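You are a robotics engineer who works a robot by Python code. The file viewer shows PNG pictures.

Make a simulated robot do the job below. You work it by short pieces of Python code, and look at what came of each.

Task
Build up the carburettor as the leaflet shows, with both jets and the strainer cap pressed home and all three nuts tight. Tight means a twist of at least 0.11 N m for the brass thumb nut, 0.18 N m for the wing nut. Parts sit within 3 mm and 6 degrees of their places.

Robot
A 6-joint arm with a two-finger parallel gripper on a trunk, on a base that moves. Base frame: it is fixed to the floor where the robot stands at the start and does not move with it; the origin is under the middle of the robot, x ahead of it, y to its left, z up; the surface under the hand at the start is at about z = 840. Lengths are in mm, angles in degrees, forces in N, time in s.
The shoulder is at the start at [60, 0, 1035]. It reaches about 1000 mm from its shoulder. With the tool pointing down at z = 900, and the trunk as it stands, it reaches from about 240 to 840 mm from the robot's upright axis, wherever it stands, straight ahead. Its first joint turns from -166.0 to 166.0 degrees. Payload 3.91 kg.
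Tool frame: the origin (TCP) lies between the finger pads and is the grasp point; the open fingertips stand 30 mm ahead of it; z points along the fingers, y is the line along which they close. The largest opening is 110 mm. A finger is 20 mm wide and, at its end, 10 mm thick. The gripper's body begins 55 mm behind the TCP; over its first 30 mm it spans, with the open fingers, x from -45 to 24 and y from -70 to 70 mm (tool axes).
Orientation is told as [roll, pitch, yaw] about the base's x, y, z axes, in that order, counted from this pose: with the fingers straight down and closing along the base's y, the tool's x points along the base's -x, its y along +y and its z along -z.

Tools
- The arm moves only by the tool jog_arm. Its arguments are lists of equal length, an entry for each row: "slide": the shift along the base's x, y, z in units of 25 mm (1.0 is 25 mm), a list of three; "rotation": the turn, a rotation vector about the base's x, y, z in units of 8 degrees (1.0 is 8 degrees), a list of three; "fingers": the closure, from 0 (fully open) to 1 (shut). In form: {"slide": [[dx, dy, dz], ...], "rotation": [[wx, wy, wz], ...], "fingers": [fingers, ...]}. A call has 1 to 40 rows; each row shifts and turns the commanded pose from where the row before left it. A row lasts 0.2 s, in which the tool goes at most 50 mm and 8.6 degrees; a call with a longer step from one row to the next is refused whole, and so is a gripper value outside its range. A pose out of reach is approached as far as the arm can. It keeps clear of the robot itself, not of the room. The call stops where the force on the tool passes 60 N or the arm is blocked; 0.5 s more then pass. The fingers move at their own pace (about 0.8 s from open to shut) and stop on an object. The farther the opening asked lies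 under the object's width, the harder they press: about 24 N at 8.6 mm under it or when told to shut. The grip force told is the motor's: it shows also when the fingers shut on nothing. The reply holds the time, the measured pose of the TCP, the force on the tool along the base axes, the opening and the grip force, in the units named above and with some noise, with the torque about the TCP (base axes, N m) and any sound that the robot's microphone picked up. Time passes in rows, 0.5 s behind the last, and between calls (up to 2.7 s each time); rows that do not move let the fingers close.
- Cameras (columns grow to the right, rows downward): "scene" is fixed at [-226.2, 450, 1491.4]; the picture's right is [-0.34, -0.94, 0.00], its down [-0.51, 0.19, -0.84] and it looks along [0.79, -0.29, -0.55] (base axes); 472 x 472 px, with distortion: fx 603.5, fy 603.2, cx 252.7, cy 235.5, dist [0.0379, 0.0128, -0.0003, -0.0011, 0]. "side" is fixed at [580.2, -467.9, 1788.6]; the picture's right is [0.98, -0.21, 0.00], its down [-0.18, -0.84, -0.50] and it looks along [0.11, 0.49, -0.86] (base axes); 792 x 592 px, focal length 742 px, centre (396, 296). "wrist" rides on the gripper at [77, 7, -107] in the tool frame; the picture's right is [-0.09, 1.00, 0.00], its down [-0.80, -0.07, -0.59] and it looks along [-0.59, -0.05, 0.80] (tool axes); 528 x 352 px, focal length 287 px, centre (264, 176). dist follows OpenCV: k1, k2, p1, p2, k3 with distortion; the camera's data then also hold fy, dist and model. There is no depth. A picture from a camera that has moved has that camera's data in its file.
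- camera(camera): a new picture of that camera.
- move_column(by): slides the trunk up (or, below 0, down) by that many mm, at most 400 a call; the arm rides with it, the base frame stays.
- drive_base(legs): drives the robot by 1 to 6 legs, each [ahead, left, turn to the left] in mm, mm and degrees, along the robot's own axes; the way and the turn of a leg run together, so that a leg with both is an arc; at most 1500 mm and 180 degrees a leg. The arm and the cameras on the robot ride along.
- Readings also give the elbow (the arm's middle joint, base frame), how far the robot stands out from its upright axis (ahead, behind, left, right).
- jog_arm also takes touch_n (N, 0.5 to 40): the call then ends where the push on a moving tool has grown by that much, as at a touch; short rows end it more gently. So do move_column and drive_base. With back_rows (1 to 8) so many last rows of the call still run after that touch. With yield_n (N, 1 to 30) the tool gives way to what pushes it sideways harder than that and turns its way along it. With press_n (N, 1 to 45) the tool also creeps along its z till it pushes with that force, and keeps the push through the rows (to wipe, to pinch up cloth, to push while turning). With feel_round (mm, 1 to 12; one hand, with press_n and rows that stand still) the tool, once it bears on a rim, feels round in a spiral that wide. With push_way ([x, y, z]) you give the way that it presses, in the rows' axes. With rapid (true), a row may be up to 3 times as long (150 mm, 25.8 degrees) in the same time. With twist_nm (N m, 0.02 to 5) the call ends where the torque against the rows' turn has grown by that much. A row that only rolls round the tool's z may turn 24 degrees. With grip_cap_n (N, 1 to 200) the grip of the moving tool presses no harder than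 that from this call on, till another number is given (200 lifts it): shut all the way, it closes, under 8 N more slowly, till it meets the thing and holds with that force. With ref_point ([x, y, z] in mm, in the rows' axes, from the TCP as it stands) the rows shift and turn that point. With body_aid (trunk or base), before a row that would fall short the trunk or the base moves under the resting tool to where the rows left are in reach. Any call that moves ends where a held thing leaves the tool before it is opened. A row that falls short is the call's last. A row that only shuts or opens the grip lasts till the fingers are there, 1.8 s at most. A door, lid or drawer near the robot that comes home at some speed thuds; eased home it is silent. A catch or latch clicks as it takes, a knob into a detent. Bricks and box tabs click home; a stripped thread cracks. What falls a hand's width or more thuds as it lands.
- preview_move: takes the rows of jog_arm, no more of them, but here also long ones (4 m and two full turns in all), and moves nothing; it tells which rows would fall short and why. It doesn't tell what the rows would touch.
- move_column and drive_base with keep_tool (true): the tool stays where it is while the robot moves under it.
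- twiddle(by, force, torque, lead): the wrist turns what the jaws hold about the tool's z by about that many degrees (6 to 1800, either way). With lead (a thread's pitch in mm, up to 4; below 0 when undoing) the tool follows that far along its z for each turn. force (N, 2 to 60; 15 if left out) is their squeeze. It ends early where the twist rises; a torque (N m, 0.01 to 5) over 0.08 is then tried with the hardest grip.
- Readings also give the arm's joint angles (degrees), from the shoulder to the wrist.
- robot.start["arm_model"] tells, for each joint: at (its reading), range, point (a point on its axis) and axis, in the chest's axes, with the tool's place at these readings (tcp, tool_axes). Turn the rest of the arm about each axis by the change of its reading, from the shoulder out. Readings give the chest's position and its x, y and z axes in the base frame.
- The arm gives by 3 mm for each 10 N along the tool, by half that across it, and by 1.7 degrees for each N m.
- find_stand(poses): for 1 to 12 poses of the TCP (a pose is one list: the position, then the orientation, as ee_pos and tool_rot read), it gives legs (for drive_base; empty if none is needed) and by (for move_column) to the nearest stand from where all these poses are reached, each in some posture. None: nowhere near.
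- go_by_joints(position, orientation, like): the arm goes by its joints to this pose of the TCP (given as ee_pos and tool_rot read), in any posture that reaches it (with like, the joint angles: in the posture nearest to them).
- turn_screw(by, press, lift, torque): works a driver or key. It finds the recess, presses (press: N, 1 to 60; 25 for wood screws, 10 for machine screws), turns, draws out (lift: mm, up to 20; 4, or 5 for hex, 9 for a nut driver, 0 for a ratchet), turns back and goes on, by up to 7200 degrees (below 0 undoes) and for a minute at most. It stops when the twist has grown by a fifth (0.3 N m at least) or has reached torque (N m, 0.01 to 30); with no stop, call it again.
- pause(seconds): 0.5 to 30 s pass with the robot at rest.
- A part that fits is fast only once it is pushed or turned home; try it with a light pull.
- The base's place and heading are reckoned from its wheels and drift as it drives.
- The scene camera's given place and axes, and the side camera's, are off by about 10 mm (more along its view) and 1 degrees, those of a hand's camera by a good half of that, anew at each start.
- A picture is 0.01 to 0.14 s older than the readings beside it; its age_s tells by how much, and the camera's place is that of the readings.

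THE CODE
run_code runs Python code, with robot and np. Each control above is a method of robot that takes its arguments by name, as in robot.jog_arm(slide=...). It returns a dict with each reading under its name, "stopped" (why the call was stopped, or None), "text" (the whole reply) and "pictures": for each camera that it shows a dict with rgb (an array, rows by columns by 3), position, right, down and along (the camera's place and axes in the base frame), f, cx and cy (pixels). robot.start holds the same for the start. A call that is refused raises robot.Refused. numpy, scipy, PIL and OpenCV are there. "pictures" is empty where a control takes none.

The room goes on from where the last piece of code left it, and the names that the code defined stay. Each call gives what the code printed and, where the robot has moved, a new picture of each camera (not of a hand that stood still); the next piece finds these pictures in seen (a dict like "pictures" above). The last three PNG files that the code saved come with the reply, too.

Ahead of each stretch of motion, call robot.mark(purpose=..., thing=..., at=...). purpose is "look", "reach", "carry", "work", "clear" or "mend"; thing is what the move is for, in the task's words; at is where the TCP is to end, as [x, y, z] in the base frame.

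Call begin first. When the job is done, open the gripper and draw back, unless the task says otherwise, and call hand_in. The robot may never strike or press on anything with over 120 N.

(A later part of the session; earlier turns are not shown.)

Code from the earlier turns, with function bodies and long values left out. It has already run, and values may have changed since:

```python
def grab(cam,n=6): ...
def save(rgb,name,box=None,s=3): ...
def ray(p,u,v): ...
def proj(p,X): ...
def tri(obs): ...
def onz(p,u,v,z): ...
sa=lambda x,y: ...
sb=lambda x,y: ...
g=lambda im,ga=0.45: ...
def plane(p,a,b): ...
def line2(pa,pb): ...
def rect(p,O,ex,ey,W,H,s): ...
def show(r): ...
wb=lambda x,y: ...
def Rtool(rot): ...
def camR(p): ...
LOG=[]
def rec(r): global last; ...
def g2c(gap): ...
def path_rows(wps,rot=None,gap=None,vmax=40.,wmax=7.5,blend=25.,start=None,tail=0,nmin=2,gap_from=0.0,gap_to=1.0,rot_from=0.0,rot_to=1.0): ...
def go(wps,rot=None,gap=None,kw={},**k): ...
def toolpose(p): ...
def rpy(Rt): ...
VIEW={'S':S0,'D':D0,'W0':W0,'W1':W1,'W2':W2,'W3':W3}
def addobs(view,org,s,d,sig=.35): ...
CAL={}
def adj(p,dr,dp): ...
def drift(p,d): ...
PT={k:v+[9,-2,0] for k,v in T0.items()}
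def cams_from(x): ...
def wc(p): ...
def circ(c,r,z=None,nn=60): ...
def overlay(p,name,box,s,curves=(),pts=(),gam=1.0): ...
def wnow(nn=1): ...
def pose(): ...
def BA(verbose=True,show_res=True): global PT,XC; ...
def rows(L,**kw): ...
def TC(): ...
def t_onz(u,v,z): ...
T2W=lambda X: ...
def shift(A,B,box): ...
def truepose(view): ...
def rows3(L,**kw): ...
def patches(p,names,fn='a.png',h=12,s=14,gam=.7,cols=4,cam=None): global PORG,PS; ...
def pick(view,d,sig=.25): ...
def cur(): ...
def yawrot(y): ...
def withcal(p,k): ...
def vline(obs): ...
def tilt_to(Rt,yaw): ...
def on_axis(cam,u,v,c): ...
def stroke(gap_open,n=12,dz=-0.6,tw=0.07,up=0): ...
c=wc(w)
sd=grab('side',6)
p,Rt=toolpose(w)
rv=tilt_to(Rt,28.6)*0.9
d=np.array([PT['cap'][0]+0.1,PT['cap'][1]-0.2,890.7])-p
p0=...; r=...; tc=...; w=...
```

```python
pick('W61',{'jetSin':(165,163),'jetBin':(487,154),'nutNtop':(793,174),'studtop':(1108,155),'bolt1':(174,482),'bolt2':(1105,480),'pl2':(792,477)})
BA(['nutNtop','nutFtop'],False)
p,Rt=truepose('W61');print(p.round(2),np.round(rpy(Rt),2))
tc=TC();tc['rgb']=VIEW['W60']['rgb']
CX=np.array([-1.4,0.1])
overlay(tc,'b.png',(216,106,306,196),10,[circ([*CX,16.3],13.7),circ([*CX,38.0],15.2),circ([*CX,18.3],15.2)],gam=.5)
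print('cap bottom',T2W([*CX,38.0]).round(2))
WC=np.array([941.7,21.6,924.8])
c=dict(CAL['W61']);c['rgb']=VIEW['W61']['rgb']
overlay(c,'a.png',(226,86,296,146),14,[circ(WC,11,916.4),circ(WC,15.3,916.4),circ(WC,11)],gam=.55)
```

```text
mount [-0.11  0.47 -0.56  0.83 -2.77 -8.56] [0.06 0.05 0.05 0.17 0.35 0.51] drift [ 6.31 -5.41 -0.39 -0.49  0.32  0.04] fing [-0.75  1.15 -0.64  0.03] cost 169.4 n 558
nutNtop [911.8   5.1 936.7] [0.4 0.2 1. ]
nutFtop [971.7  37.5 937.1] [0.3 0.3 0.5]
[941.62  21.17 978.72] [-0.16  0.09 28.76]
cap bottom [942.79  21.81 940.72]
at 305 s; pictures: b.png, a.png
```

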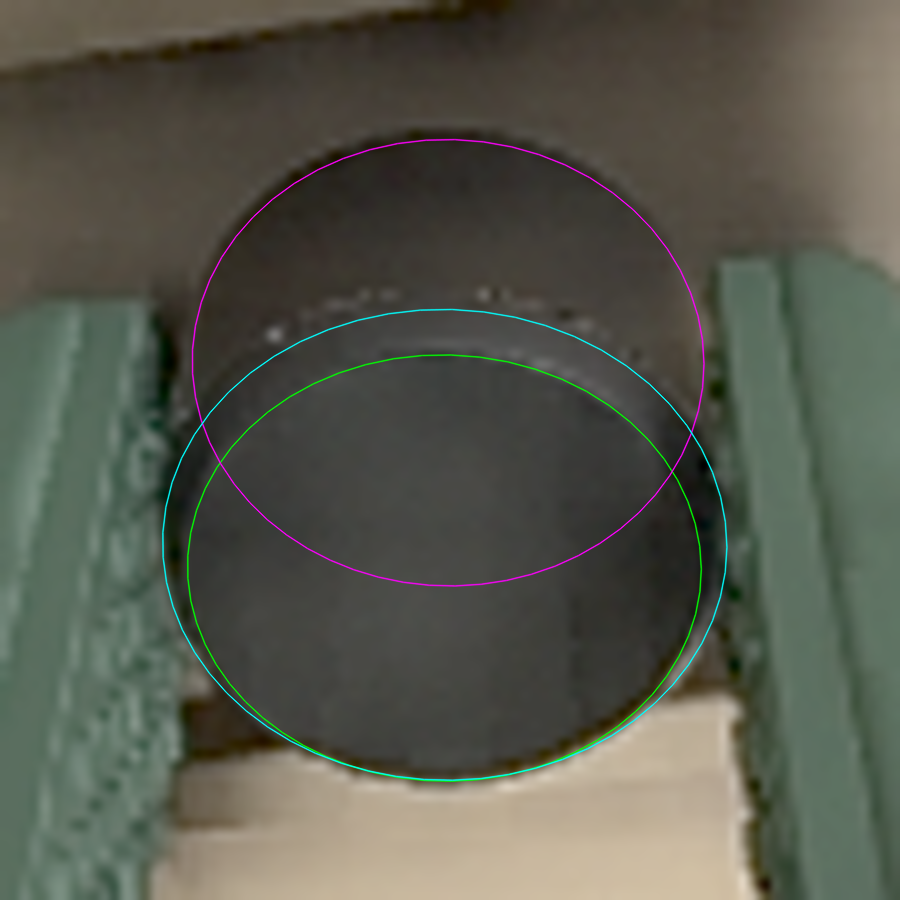

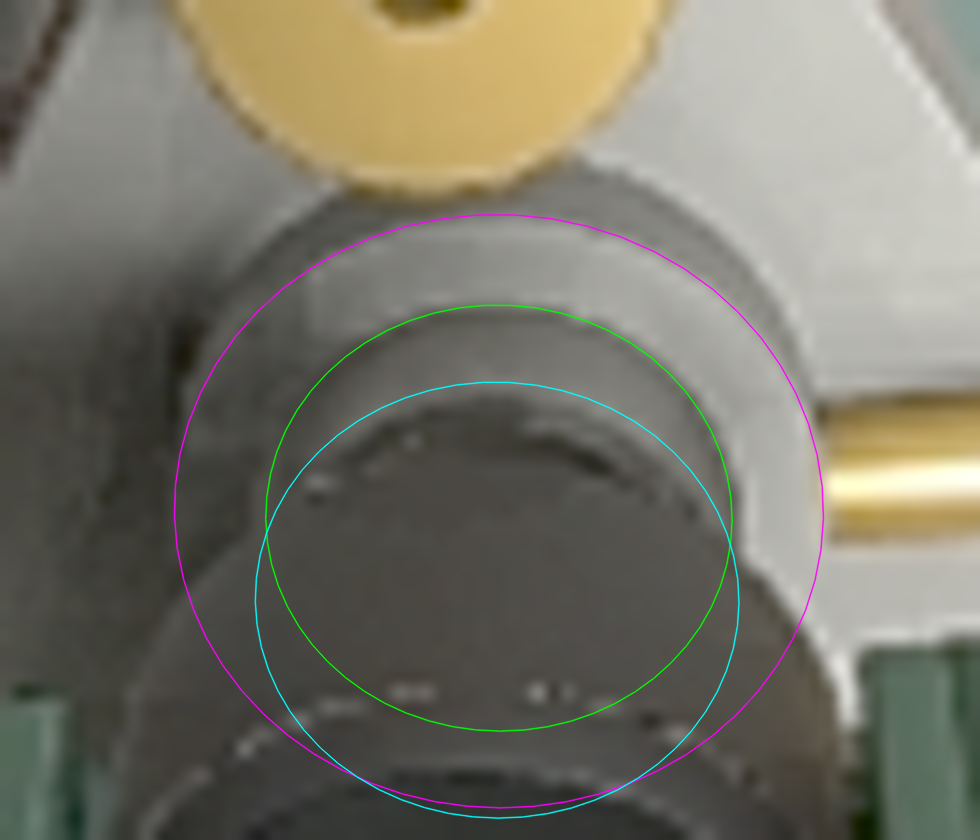

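```python
rv=tilt_to(Rt,28.7)
Z3=(0,0,0)
r=rows3([((-0.9,0,-4),rv,None),((0,0,-4.5),Z3,None),((0,0,-4),Z3,None),((0,0,-2.5),Z3,None),((0,0,-2),Z3,None),((0,0,-2),Z3,None),((0,0,-2),Z3,None),((0,0,-1.5),Z3,None),((0,0,-1.5),Z3,None)],touch_n=3)
w=wnow(3);VIEW['W62']=w
pose()
patches(w,['jetSin','jetBin','nutNtop','studtop','bolt1','nutFtop','pl2','bolt2'],h=12,s=13,cols=4)
tc=TC();tc['rgb']=w['rgb']
overlay(tc,'b.png',(216,86,306,196),9,[circ([*CX,16.3],13.7),circ([*CX,38.0],15.2)],gam=.5)
```

```text
{'stopped': None, 'clock': 306.9, 'ee_pos': [940.2, 22.3, 955.7], 'tool_rot': [0.1, -0.2, 28.8], 'contact_force': [0.8, -0.5, 2.1], 'torque': [-0.05, -0.01, 0.0], 'finger_gap': 29.6, 'finger_force': 24.4}
    joint angles: [-6.5, 69.2, 0.0, 38.9, 0.1, 71.5, 6.6] | joints allow a turn about the tool's z of: [160.0, -180.0]
   pose [940.06  22.06 956.15] [ 0.16 -0.27 28.76]
at 307 s; pictures: scene, wrist, side, a.png, b.png
```

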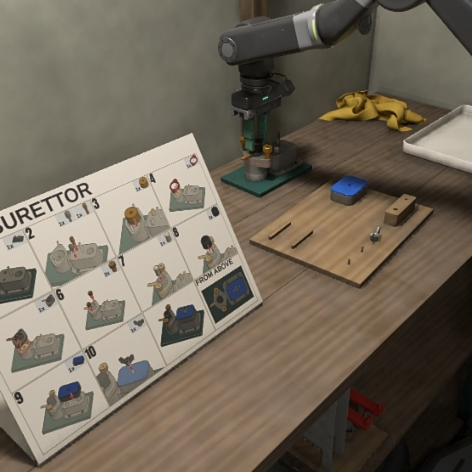

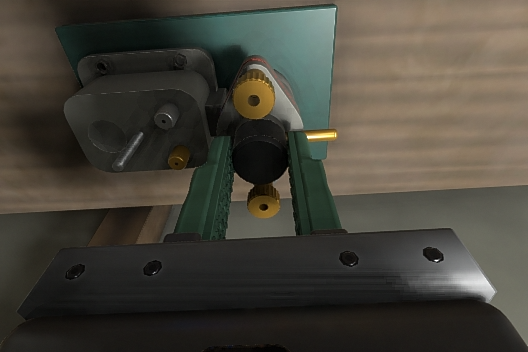

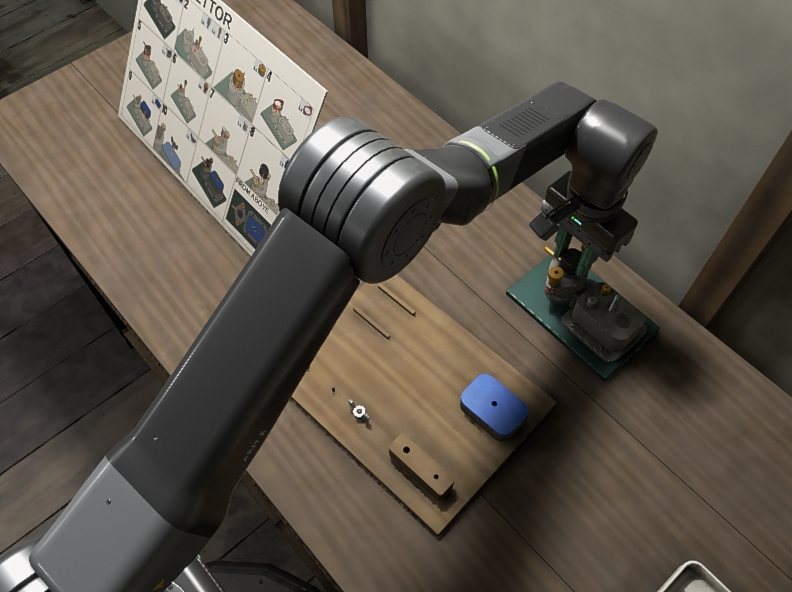

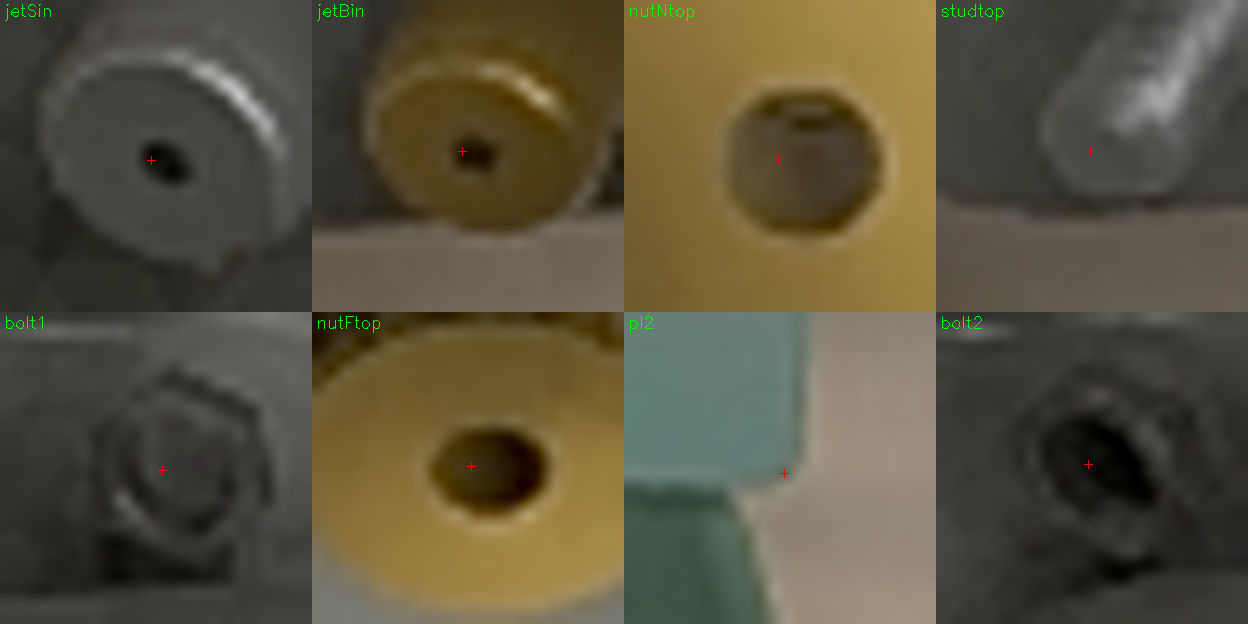

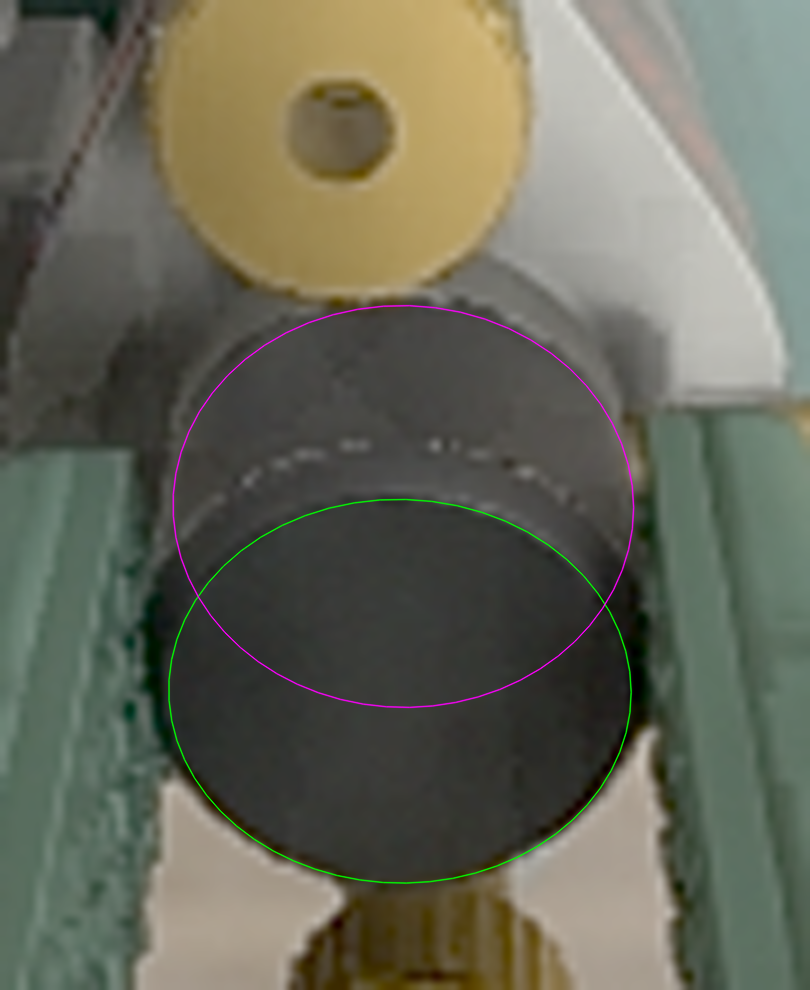

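```python
pick('W62',{'jetSin':(165,163),'jetBin':(475,156),'nutNtop':(805,163),'studtop':(1108,146),'nutFtop':(490,472),'bolt2':(1102,469),'pl2':(800,480)})
BA(False,False)
p,Rt=truepose('W62');print(p.round(2),np.round(rpy(Rt),2),T2W([*CX,38.0]).round(2))
for q in LOG:
    if 'snap' in q['text'] or 'click' in q['text']: print(q['clock'],q['contact_force'],[l for l in q['text'].split('\n') if 'snap' in l or 'click' in l])
robot.mark(purpose='work',thing='strainer cap',at=[940.5,21.5,954])
r=rows([(0,0,0,0,None)]*7,press_n=16)
w=wnow(3);VIEW['W63']=w
pose()
patches(w,['jetSin','jetBin','nutNtop','studtop','bolt1','nutFtop','pl2','bolt2'],h=12,s=13,cols=4)
tc=TC();tc['rgb']=w['rgb']
overlay(tc,'b.png',(216,86,306,196),9,[circ([*CX,16.3],13.7),circ([*CX,38.0],15.2)],gam=.5)
```

```text
mount [-0.11  0.47 -0.57  0.83 -2.77 -8.56] [0.06 0.05 0.05 0.17 0.35 0.51] drift [ 6.28 -5.38 -0.39 -0.5   0.33  0.04] fing [-0.75  1.15 -0.64  0.03] cost 173.8 n 572
[940.34  21.19 956.03] [ 0.13 -0.21 28.78] [941.6   22.1  918.03]
19.1 [1.2, -0.9, 17.1] ['heard: snap']
35.1 [-2.6, -0.6, 14.4] ['heard: snap']
43.9 [1.3, 0.9, 0.5] ['heard: snap']
{'stopped': None, 'clock': 308.4, 'ee_pos': [942.0, 22.9, 954.9], 'tool_rot': [-0.1, -0.3, 28.9], 'contact_force': [-1.9, -1.1, 16.0], 'torque': [-0.11, 0.02, -0.01], 'finger_gap': 29.6, 'finger_force': 24.4}
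    mean force: [-1.12, -0.55, 13.24] | joint angles: [-6.5, 69.7, 0.0, 38.4, -0.1, 71.6, 6.6] | joints allow a turn about the tool's z of: [160.0, -180.0] | heard: snap
   pose [941.81  22.19 954.96] [-0.04 -0.37 28.8 ]
at 308 s; pictures: scene, wrist, side, a.png, b.png
```

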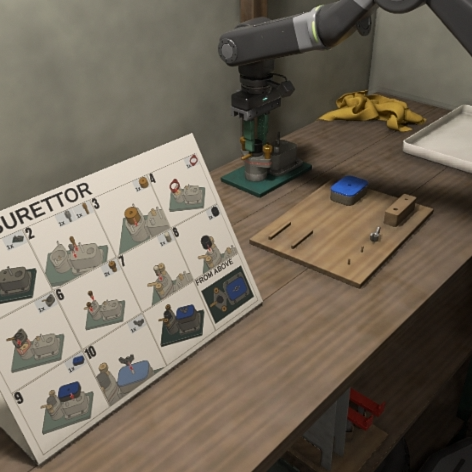

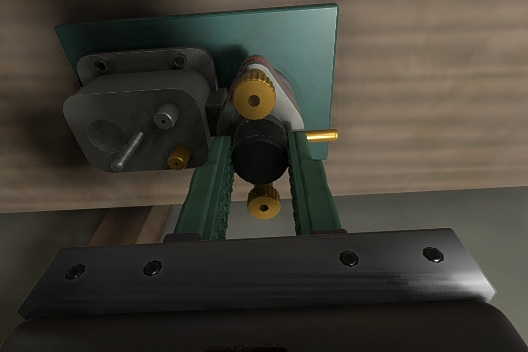

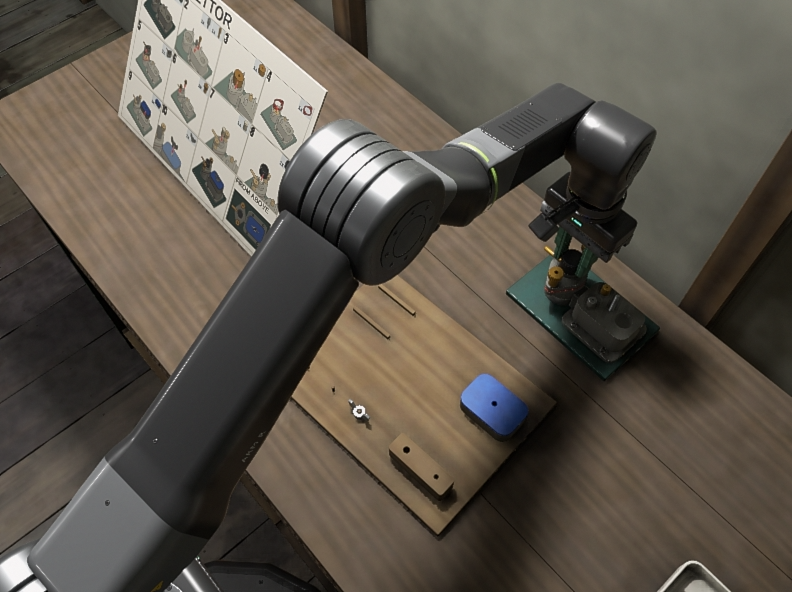

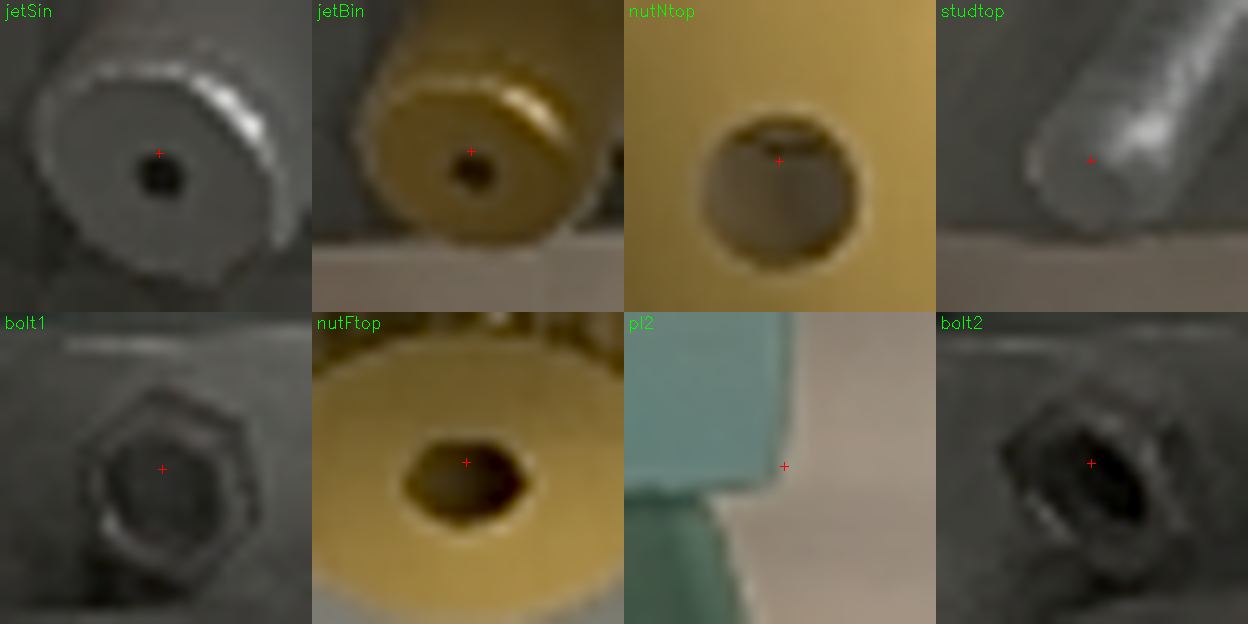

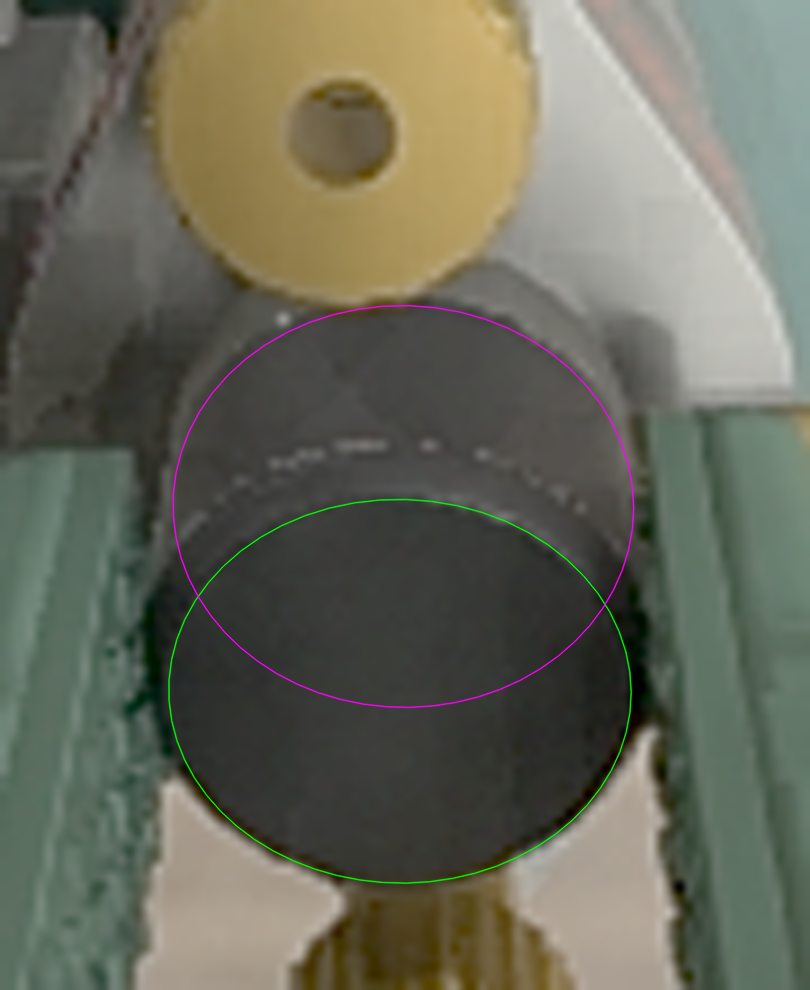

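```python
for q in LOG:
    if 18<q['clock']<23 or 34<q['clock']<48: print(q['clock'],q['ee_pos'],q['contact_force'],q.get('mean force'),q['finger_gap'],q['stopped'],[l for l in q['text'].split('\n') if 'heard' in l])
```

```text
19.1 [956.5, -35.7, 928.2] [1.2, -0.9, 17.1] [2.71, -0.5, 5.75] 10.9 None ['heard: snap']
20.2 [956.5, -35.7, 928.2] [3.2, -0.2, 4.0] [2.63, -0.95, 4.04] 10.8 None []
21.1 [956.5, -35.7, 928.2] [4.4, 0.4, -6.1] [4.52, 0.13, -3.85] 10.8 None []
22.6 [956.4, -35.4, 928.6] [-0.4, -0.6, 0.7] [0.29, -0.14, 0.04] 20.7 None ['heard: pop']
35.1 [982.8, -18.3, 929.1] [-2.6, -0.6, 14.4] [-1.61, 0.04, 11.66] 11.0 None ['heard: snap']
36.4 [982.9, -18.3, 929.1] [-1.6, 1.6, 2.1] [-2.34, 0.42, 2.45] 10.7 None []
37.5 [982.9, -18.3, 929.1] [-2.1, 0.0, -5.6] [-2.07, 1.5, -4.62] 10.7 None []
38.4 [982.8, -18.3, 929.1] [-0.3, 0.2, -0.7] [0.43, 1.09, -1.35] 10.7 None []
39.2 [983.3, -18.5, 928.9] [-0.5, 0.4, -0.6] None 20.7 None []
41.9 [954.0, -33.6, 949.3] [0.2, 0.0, -0.4] None 20.7 None []
43.9 [957.5, -33.2, 929.9] [1.3, 0.9, 0.5] [0.04, 0.3, 0.05] 10.6 None ['heard: snap']
45.0 [957.4, -33.3, 929.9] [3.9, 3.3, -5.2] [3.22, 3.0, -4.25] 10.6 None []
45.9 [957.4, -33.2, 929.9] [0.6, 0.1, 5.2] [1.24, 0.9, 4.46] 10.6 None []
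46.8 [957.9, -35.1, 929.6] [-0.6, 0.1, -0.1] None 19.4 None []
at 308 s; pictures: none, as the robot has not moved
```

```python
r=rows([(0,0,3,0,None),(0,0,2.5,0,None),(0,0,0,0,None),(0,0,0,0,None)])
fz=r['contact_force'][2]
k=float(np.clip((16-fz)/5.5,1.6,3.3));print('k',k)
dz=float(np.clip((fz+3.0)/k,0,4));print('dz',dz)
r=rows([(0,0,dz,0,None),(0,0,0,0,None),(0,0,0,0,None)])
w=wnow(3);VIEW['W64']=w
tc=TC();tc['rgb']=w['rgb']
overlay(tc,'b.png',(216,86,306,196),9,[circ([*CX,16.3],13.7),circ([*CX,38.0],15.2)],gam=.5)
```

```text
{'stopped': None, 'clock': 309.3, 'ee_pos': [942.1, 23.0, 954.9], 'tool_rot': [-0.1, -0.2, 28.9], 'contact_force': [0.0, -0.2, 5.9], 'torque': [-0.16, -0.08, 0.06], 'finger_gap': 29.6, 'finger_force': 23.8}
    mean force: [-0.66, -0.72, 6.09] | joint angles: [-6.5, 69.5, 0.0, 38.7, -0.2, 71.5, 6.6] | joints allow a turn about the tool's z of: [160.0, -180.0]
k 1.8363636363636362
dz 4.0
{'stopped': None, 'clock': 310.0, 'ee_pos': [942.1, 23.0, 954.9], 'tool_rot': [-0.1, -0.2, 28.9], 'contact_force': [1.7, -0.1, -3.4], 'torque': [-0.09, -0.14, 0.06], 'finger_gap': 29.6, 'finger_force': 24.3}
    mean force: [1.18, 0.52, -2.23] | joint angles: [-6.5, 69.3, 0.0, 39.0, -0.2, 71.4, 6.6] | joints allow a turn about the tool's z of: [160.0, -180.0]
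at 310 s; pictures: scene, wrist, side, b.png
```

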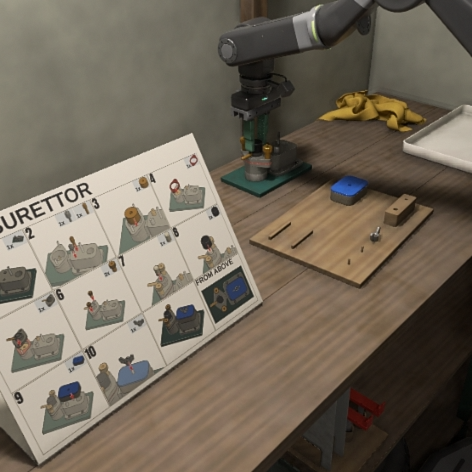

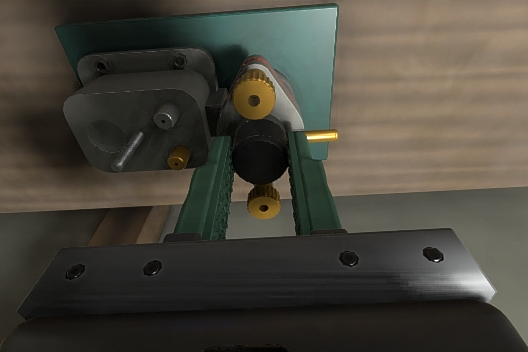

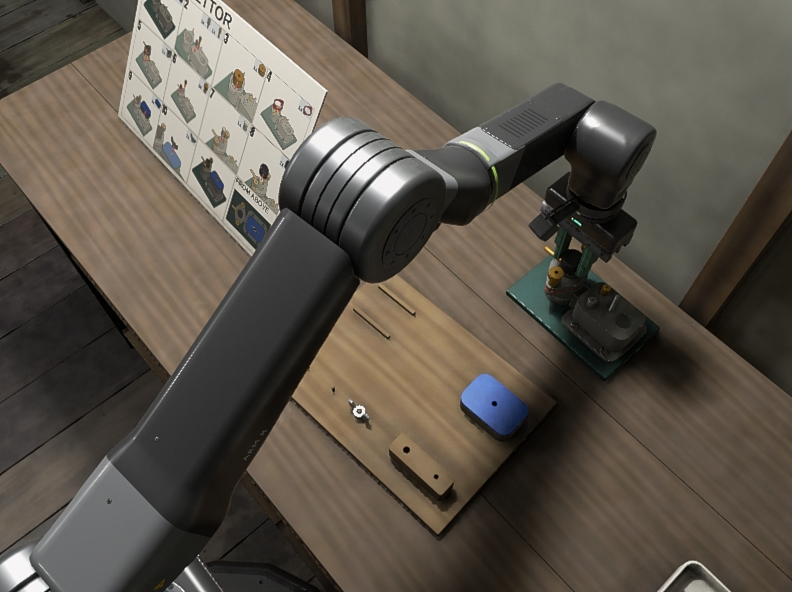

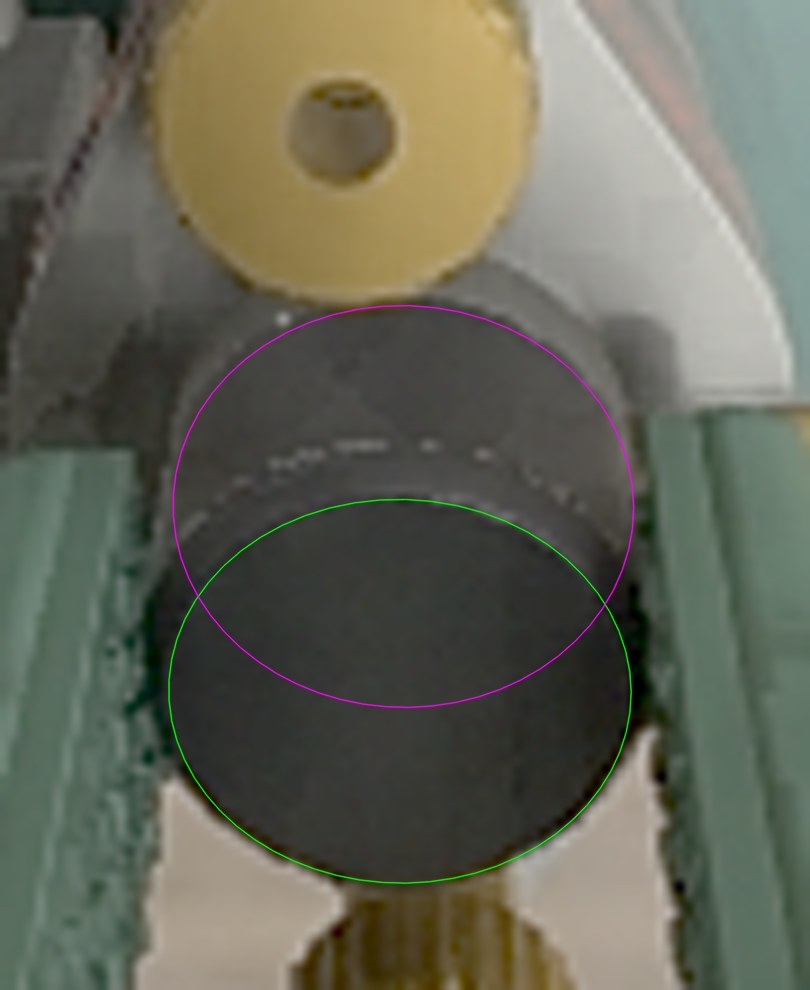

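```python
def rrect(c,L,W,r,yaw,z,nn=10):
    """long side along t (yaw = direction of n)"""
    a=np.radians(yaw);n_=np.array([np.cos(a),np.sin(a)]);t_=np.array([np.sin(a),-np.cos(a)]);P=[]
    for k,(sx,sy) in enumerate([(1,1),(-1,1),(-1,-1),(1,-1)]):
        for b in np.linspace(0,np.pi/2,nn)+k*np.pi/2:
            P.append(np.array(c[:2])+n_*(sx*(W/2-r)+r*np.cos(b))+t_*(sy*(L/2-r)+r*np.sin(b)))
    P.append(P[0]);return np.c_[np.array(P),np.full(len(P),z)]
F=PT['filter'];print(F)
sd=grab('side',8)
c=dict(CAL['D']);c['rgb']=sd['rgb']
overlay(c,'a.png',(450,365,540,450),11,[rrect(F,80,58,15,33,F[2]),circ(F,3.5),rrect(F,80,58,15,33,852)],gam=.7)
c=dict(CAL['W48']);c['rgb']=VIEW['W48']['rgb']
overlay(c,'b.png',(428,10,528,150),7,[rrect(F,80,58,15,33,F[2]),circ(F,3.5),rrect(F,80,58,15,33,852)],gam=.6)
c=dict(CAL['W62']);c['rgb']=VIEW['W62']['rgb']
S=PT['studtop']
overlay(c,'c.png',(50,40,240,190),6,[rrect(S,80,58,15,28.6,899),circ(S,3)],gam=.55)
```

```text
[ 788.45881916 -135.33650007  878.40655846]
at 310 s; pictures: a.png, b.png, c.png
```

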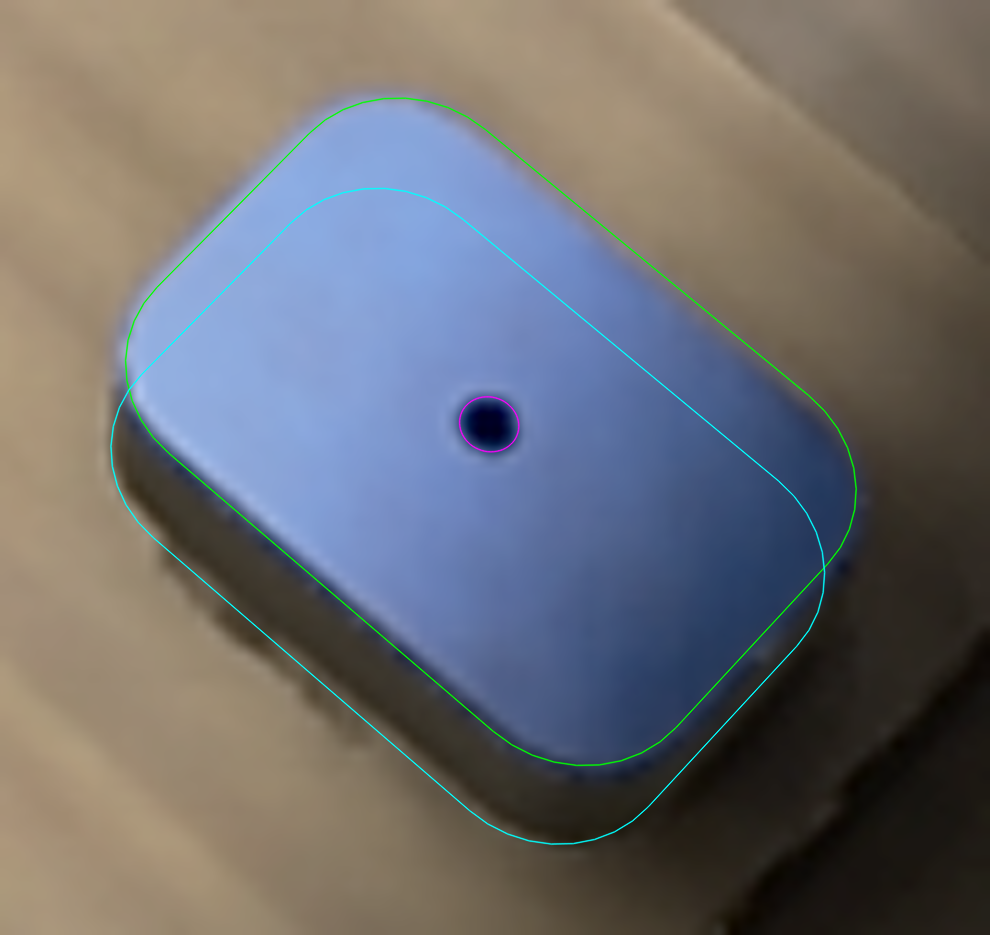

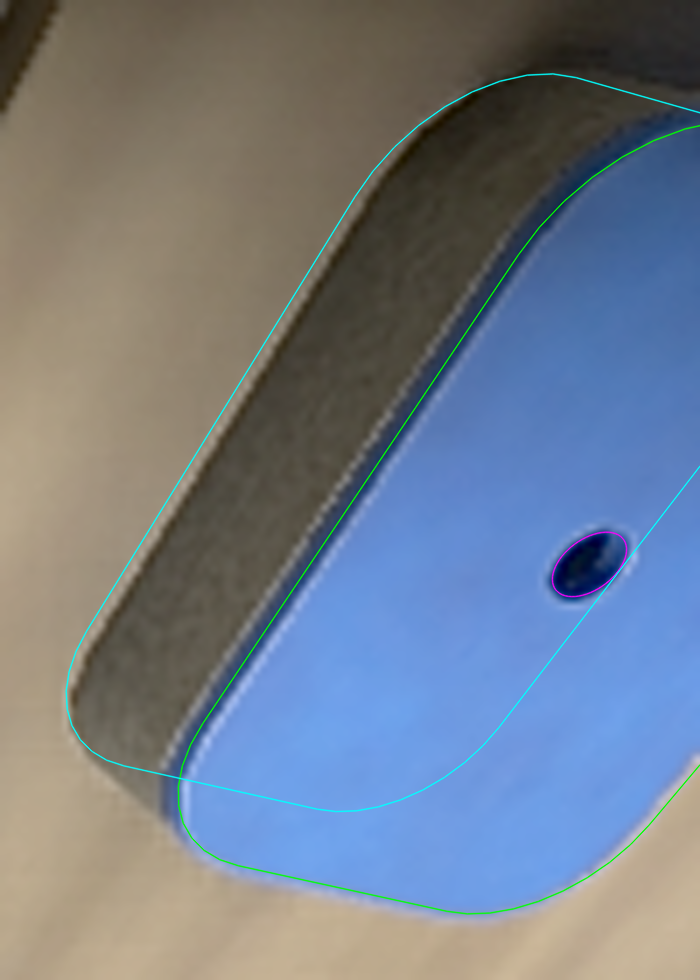

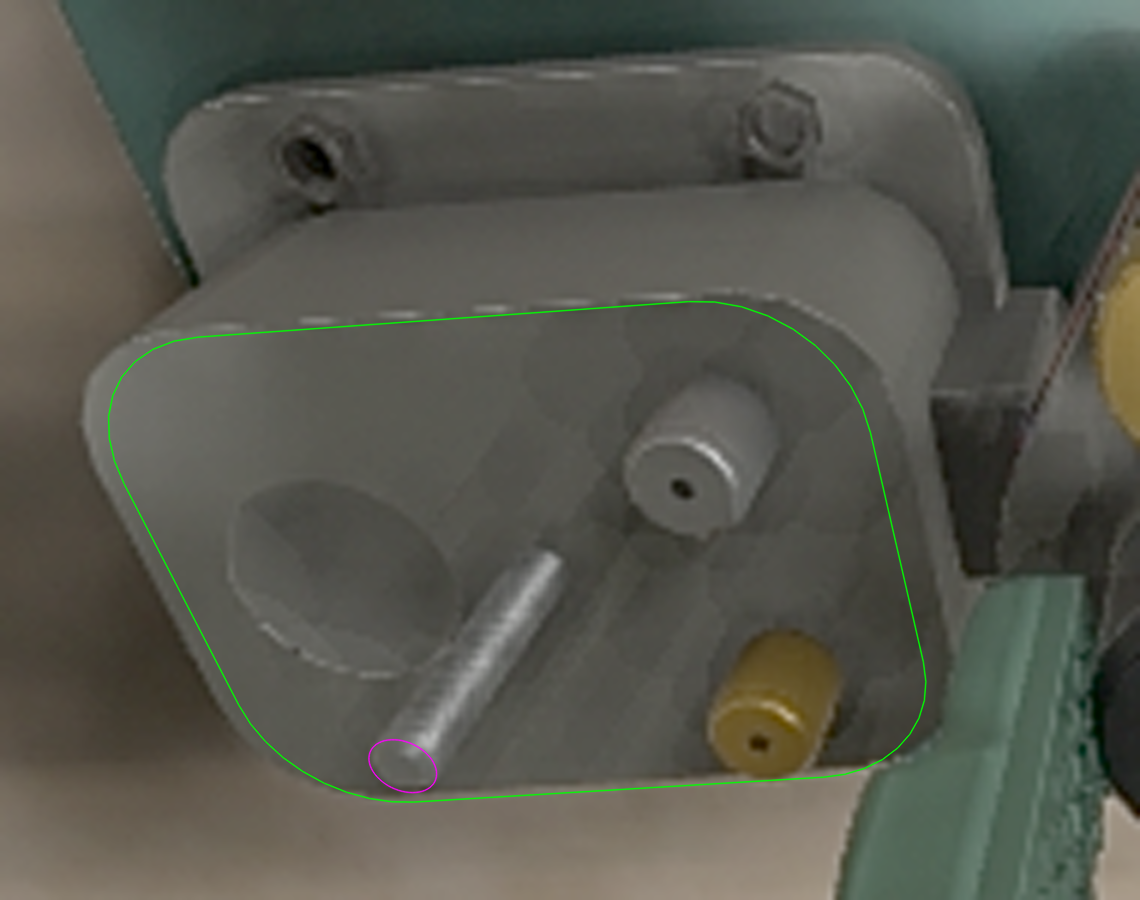

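```python
robot.mark(purpose='clear',thing='strainer cap',at=[941,22,990])
r=rows([(-0.2,0,-2.2,0,None),(0,0,0,0,None),(0,0,0,0,g2c(42))])
print([l for l in r['text'].split('\n') if 'heard' in l])
robot.mark(purpose='reach',thing='air filter',at=[788.5,-135.3,894])
p0=np.array([940.6,21.6,954.5])
r=go([[940.6,21.6,995],[830,-92,985],[788.5,-135.3,925]],start=p0,rot=[0,0,-56.8],gap=72,blend=25,rot_from=.14,rot_to=.93,gap_from=.2,gap_to=.7,tail=1)
w=wnow(3);VIEW['W65']=w
pose()
c=wc(w);c['rgb']=w['rgb']
overlay(c,'a.png',(180,50,340,210),6,[rrect(F,82,56,15,33.2,F[2]),circ(F,3.5),rrect(F,82,56,15,33.2,852)],gam=.6)
sd=grab('side',6);save(g(sd['rgb'],.7),'c.png',(535,230,615,310),12)
```

```text
{'stopped': None, 'clock': 311.1, 'ee_pos': [940.8, 22.7, 953.8], 'tool_rot': [0.1, 0.0, 28.4], 'contact_force': [0.4, 0.4, -0.5], 'torque': [0.02, 0.03, 0.01], 'finger_gap': 42.6, 'finger_force': 0.0}
    mean force: [1.01, 0.96, -0.16] | joint angles: [-6.4, 69.5, 0.0, 38.6, 0.2, 71.8, 6.9] | joints allow a turn about the tool's z of: [160.0, -170.0]
[]
{'stopped': None, 'clock': 315.4, 'ee_pos': [788.4, -135.2, 925.2], 'tool_rot': [-0.1, -0.1, -56.6], 'contact_force': [-1.0, 0.3, 0.1], 'torque': [-0.01, -0.02, 0.01], 'finger_gap': 71.5, 'finger_force': 0.0}
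    joint angles: [-2.0, 50.9, 0.0, 87.4, -0.1, 41.6, 87.7] | joints allow a turn about the tool's z of: [80.0, -260.0]
   pose [ 788.48 -134.51  924.74] [-1.000e-02 -9.000e-02 -5.668e+01]
at 315 s; pictures: scene, wrist, side, a.png, c.png
```

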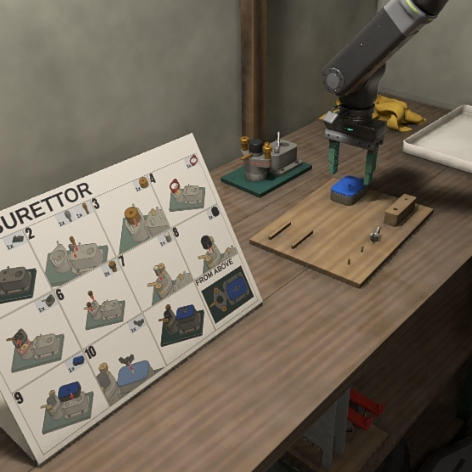

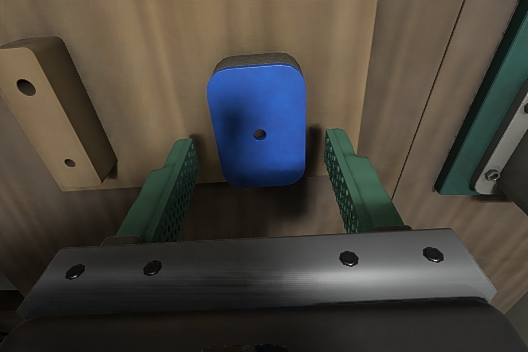

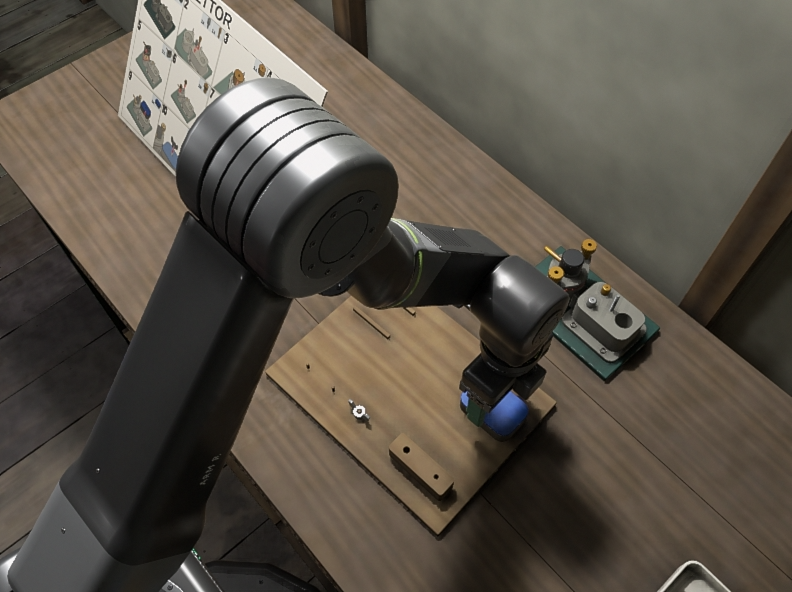

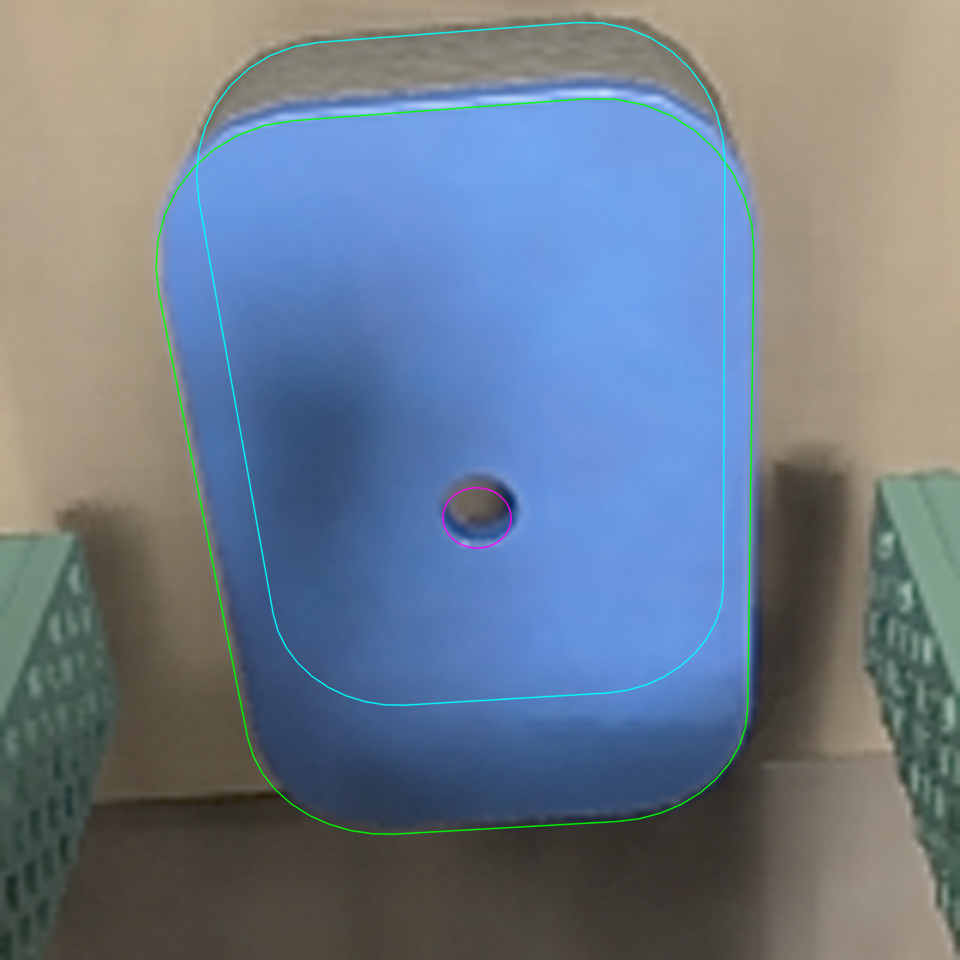

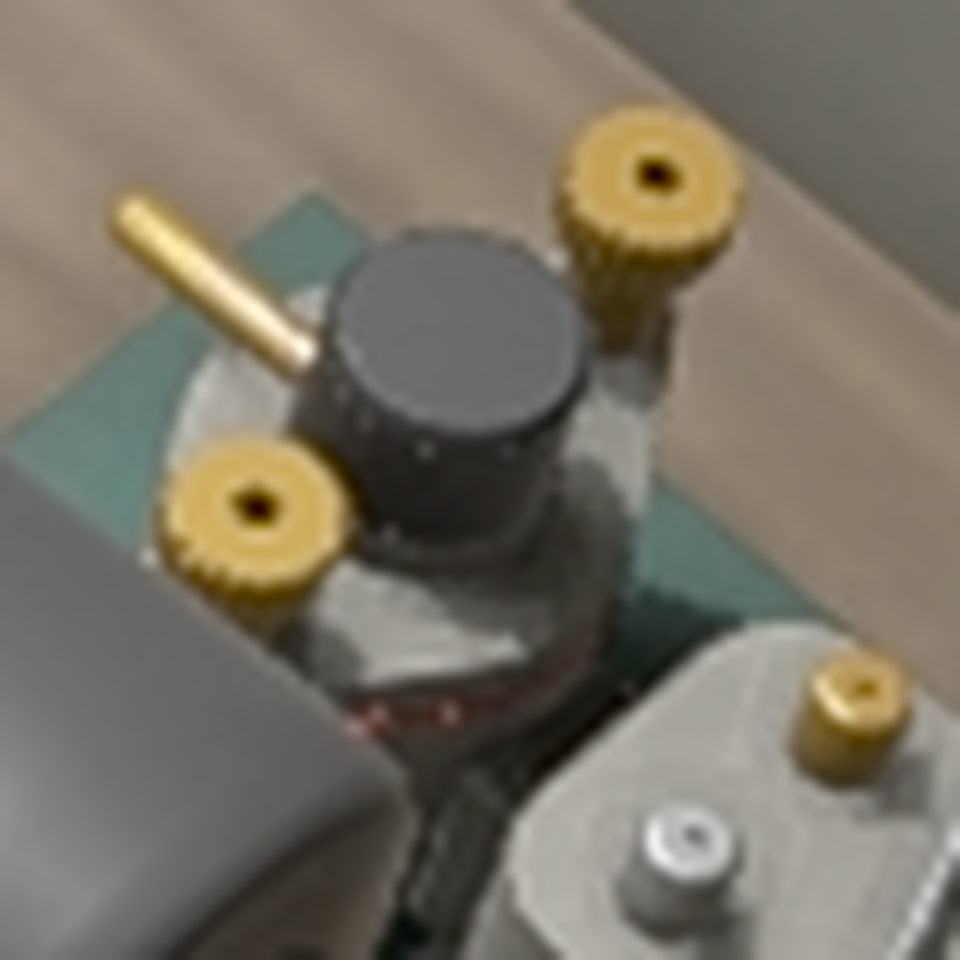

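```python
patches(w,['filter','blkhole','blkhole2','bolt2','pl3'],h=12,s=13,cols=5)
```

```text
at 315 s; pictures: a.png
```

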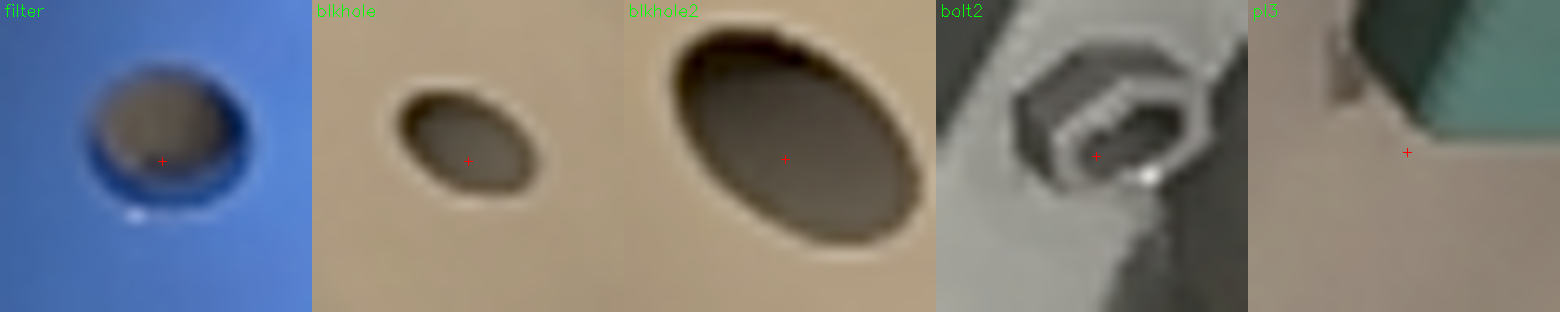

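```python
pick('W65',{'filter':(168,138),'blkhole':(468,143),'blkhole2':(797,138),'pl3':(1422,141)})
pick('W65',{'bolt2':(1131,139)},sig=.6)
BA(['filter'],False)
p,Rt=truepose('W65');print(p.round(2),np.round(rpy(Rt),2))
F=PT['filter'];d=np.array([F[0],F[1],F[2]+16])-p;print(d)
rv=tilt_to(Rt,-56.8)
if np.linalg.norm(d[:2])<3:
    r=rows3([((d[0]*.6,d[1]*.6,d[2]*.25),rv,g2c(68)),((d[0]*.4,d[1]*.4,d[2]*.4),Z3,None),((0,0,d[2]*.25),Z3,None),((0,0,d[2]*.1),Z3,None),((0,0,0),Z3,None),((0,0,0),Z3,1.0)])
    w=wnow(3);VIEW['W66']=w
    tc=TC();tc['rgb']=w['rgb']
    overlay(tc,'b.png',(176,50,346,240),5,[rrect([0,0],82,56,15,90,16),circ([0,0,16],3.5),rrect([0,0],82,56,15,90,42.4)],gam=.6)
    overlay(tc,'c.png',(245,147,275,177),25,[circ([0,0,16],3.5)],gam=.6)
```

```text
mount [-0.1   0.46 -0.57  0.86 -2.72 -8.46] [0.06 0.05 0.05 0.17 0.33 0.48] drift [ 6.27 -5.29 -0.4  -0.5   0.36  0.04] fing [-0.76  1.12 -0.69  0.04] cost 177.2 n 582
filter [ 788.3 -135.3  878.4] [0.3 0.2 0.4]
[ 788.59 -134.97  924.65] [ -0.06  -0.1  -56.72]
[ -0.31448796  -0.27844178 -30.21409095]
{'stopped': None, 'clock': 317.6, 'ee_pos': [788.2, -135.3, 894.7], 'tool_rot': [0.0, 0.0, -56.6], 'contact_force': [0.2, -0.4, 2.1], 'torque': [-0.14, 0.01, 0.04], 'finger_gap': 55.6, 'finger_force': 23.6}
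    mean force: [0.12, -0.16, 0.57] | joint angles: [-2.0, 54.5, 0.0, 87.4, 0.0, 38.1, 87.6] | joints allow a turn about the tool's z of: [80.0, -260.0]
at 318 s; pictures: scene, wrist, side, b.png, c.png
```

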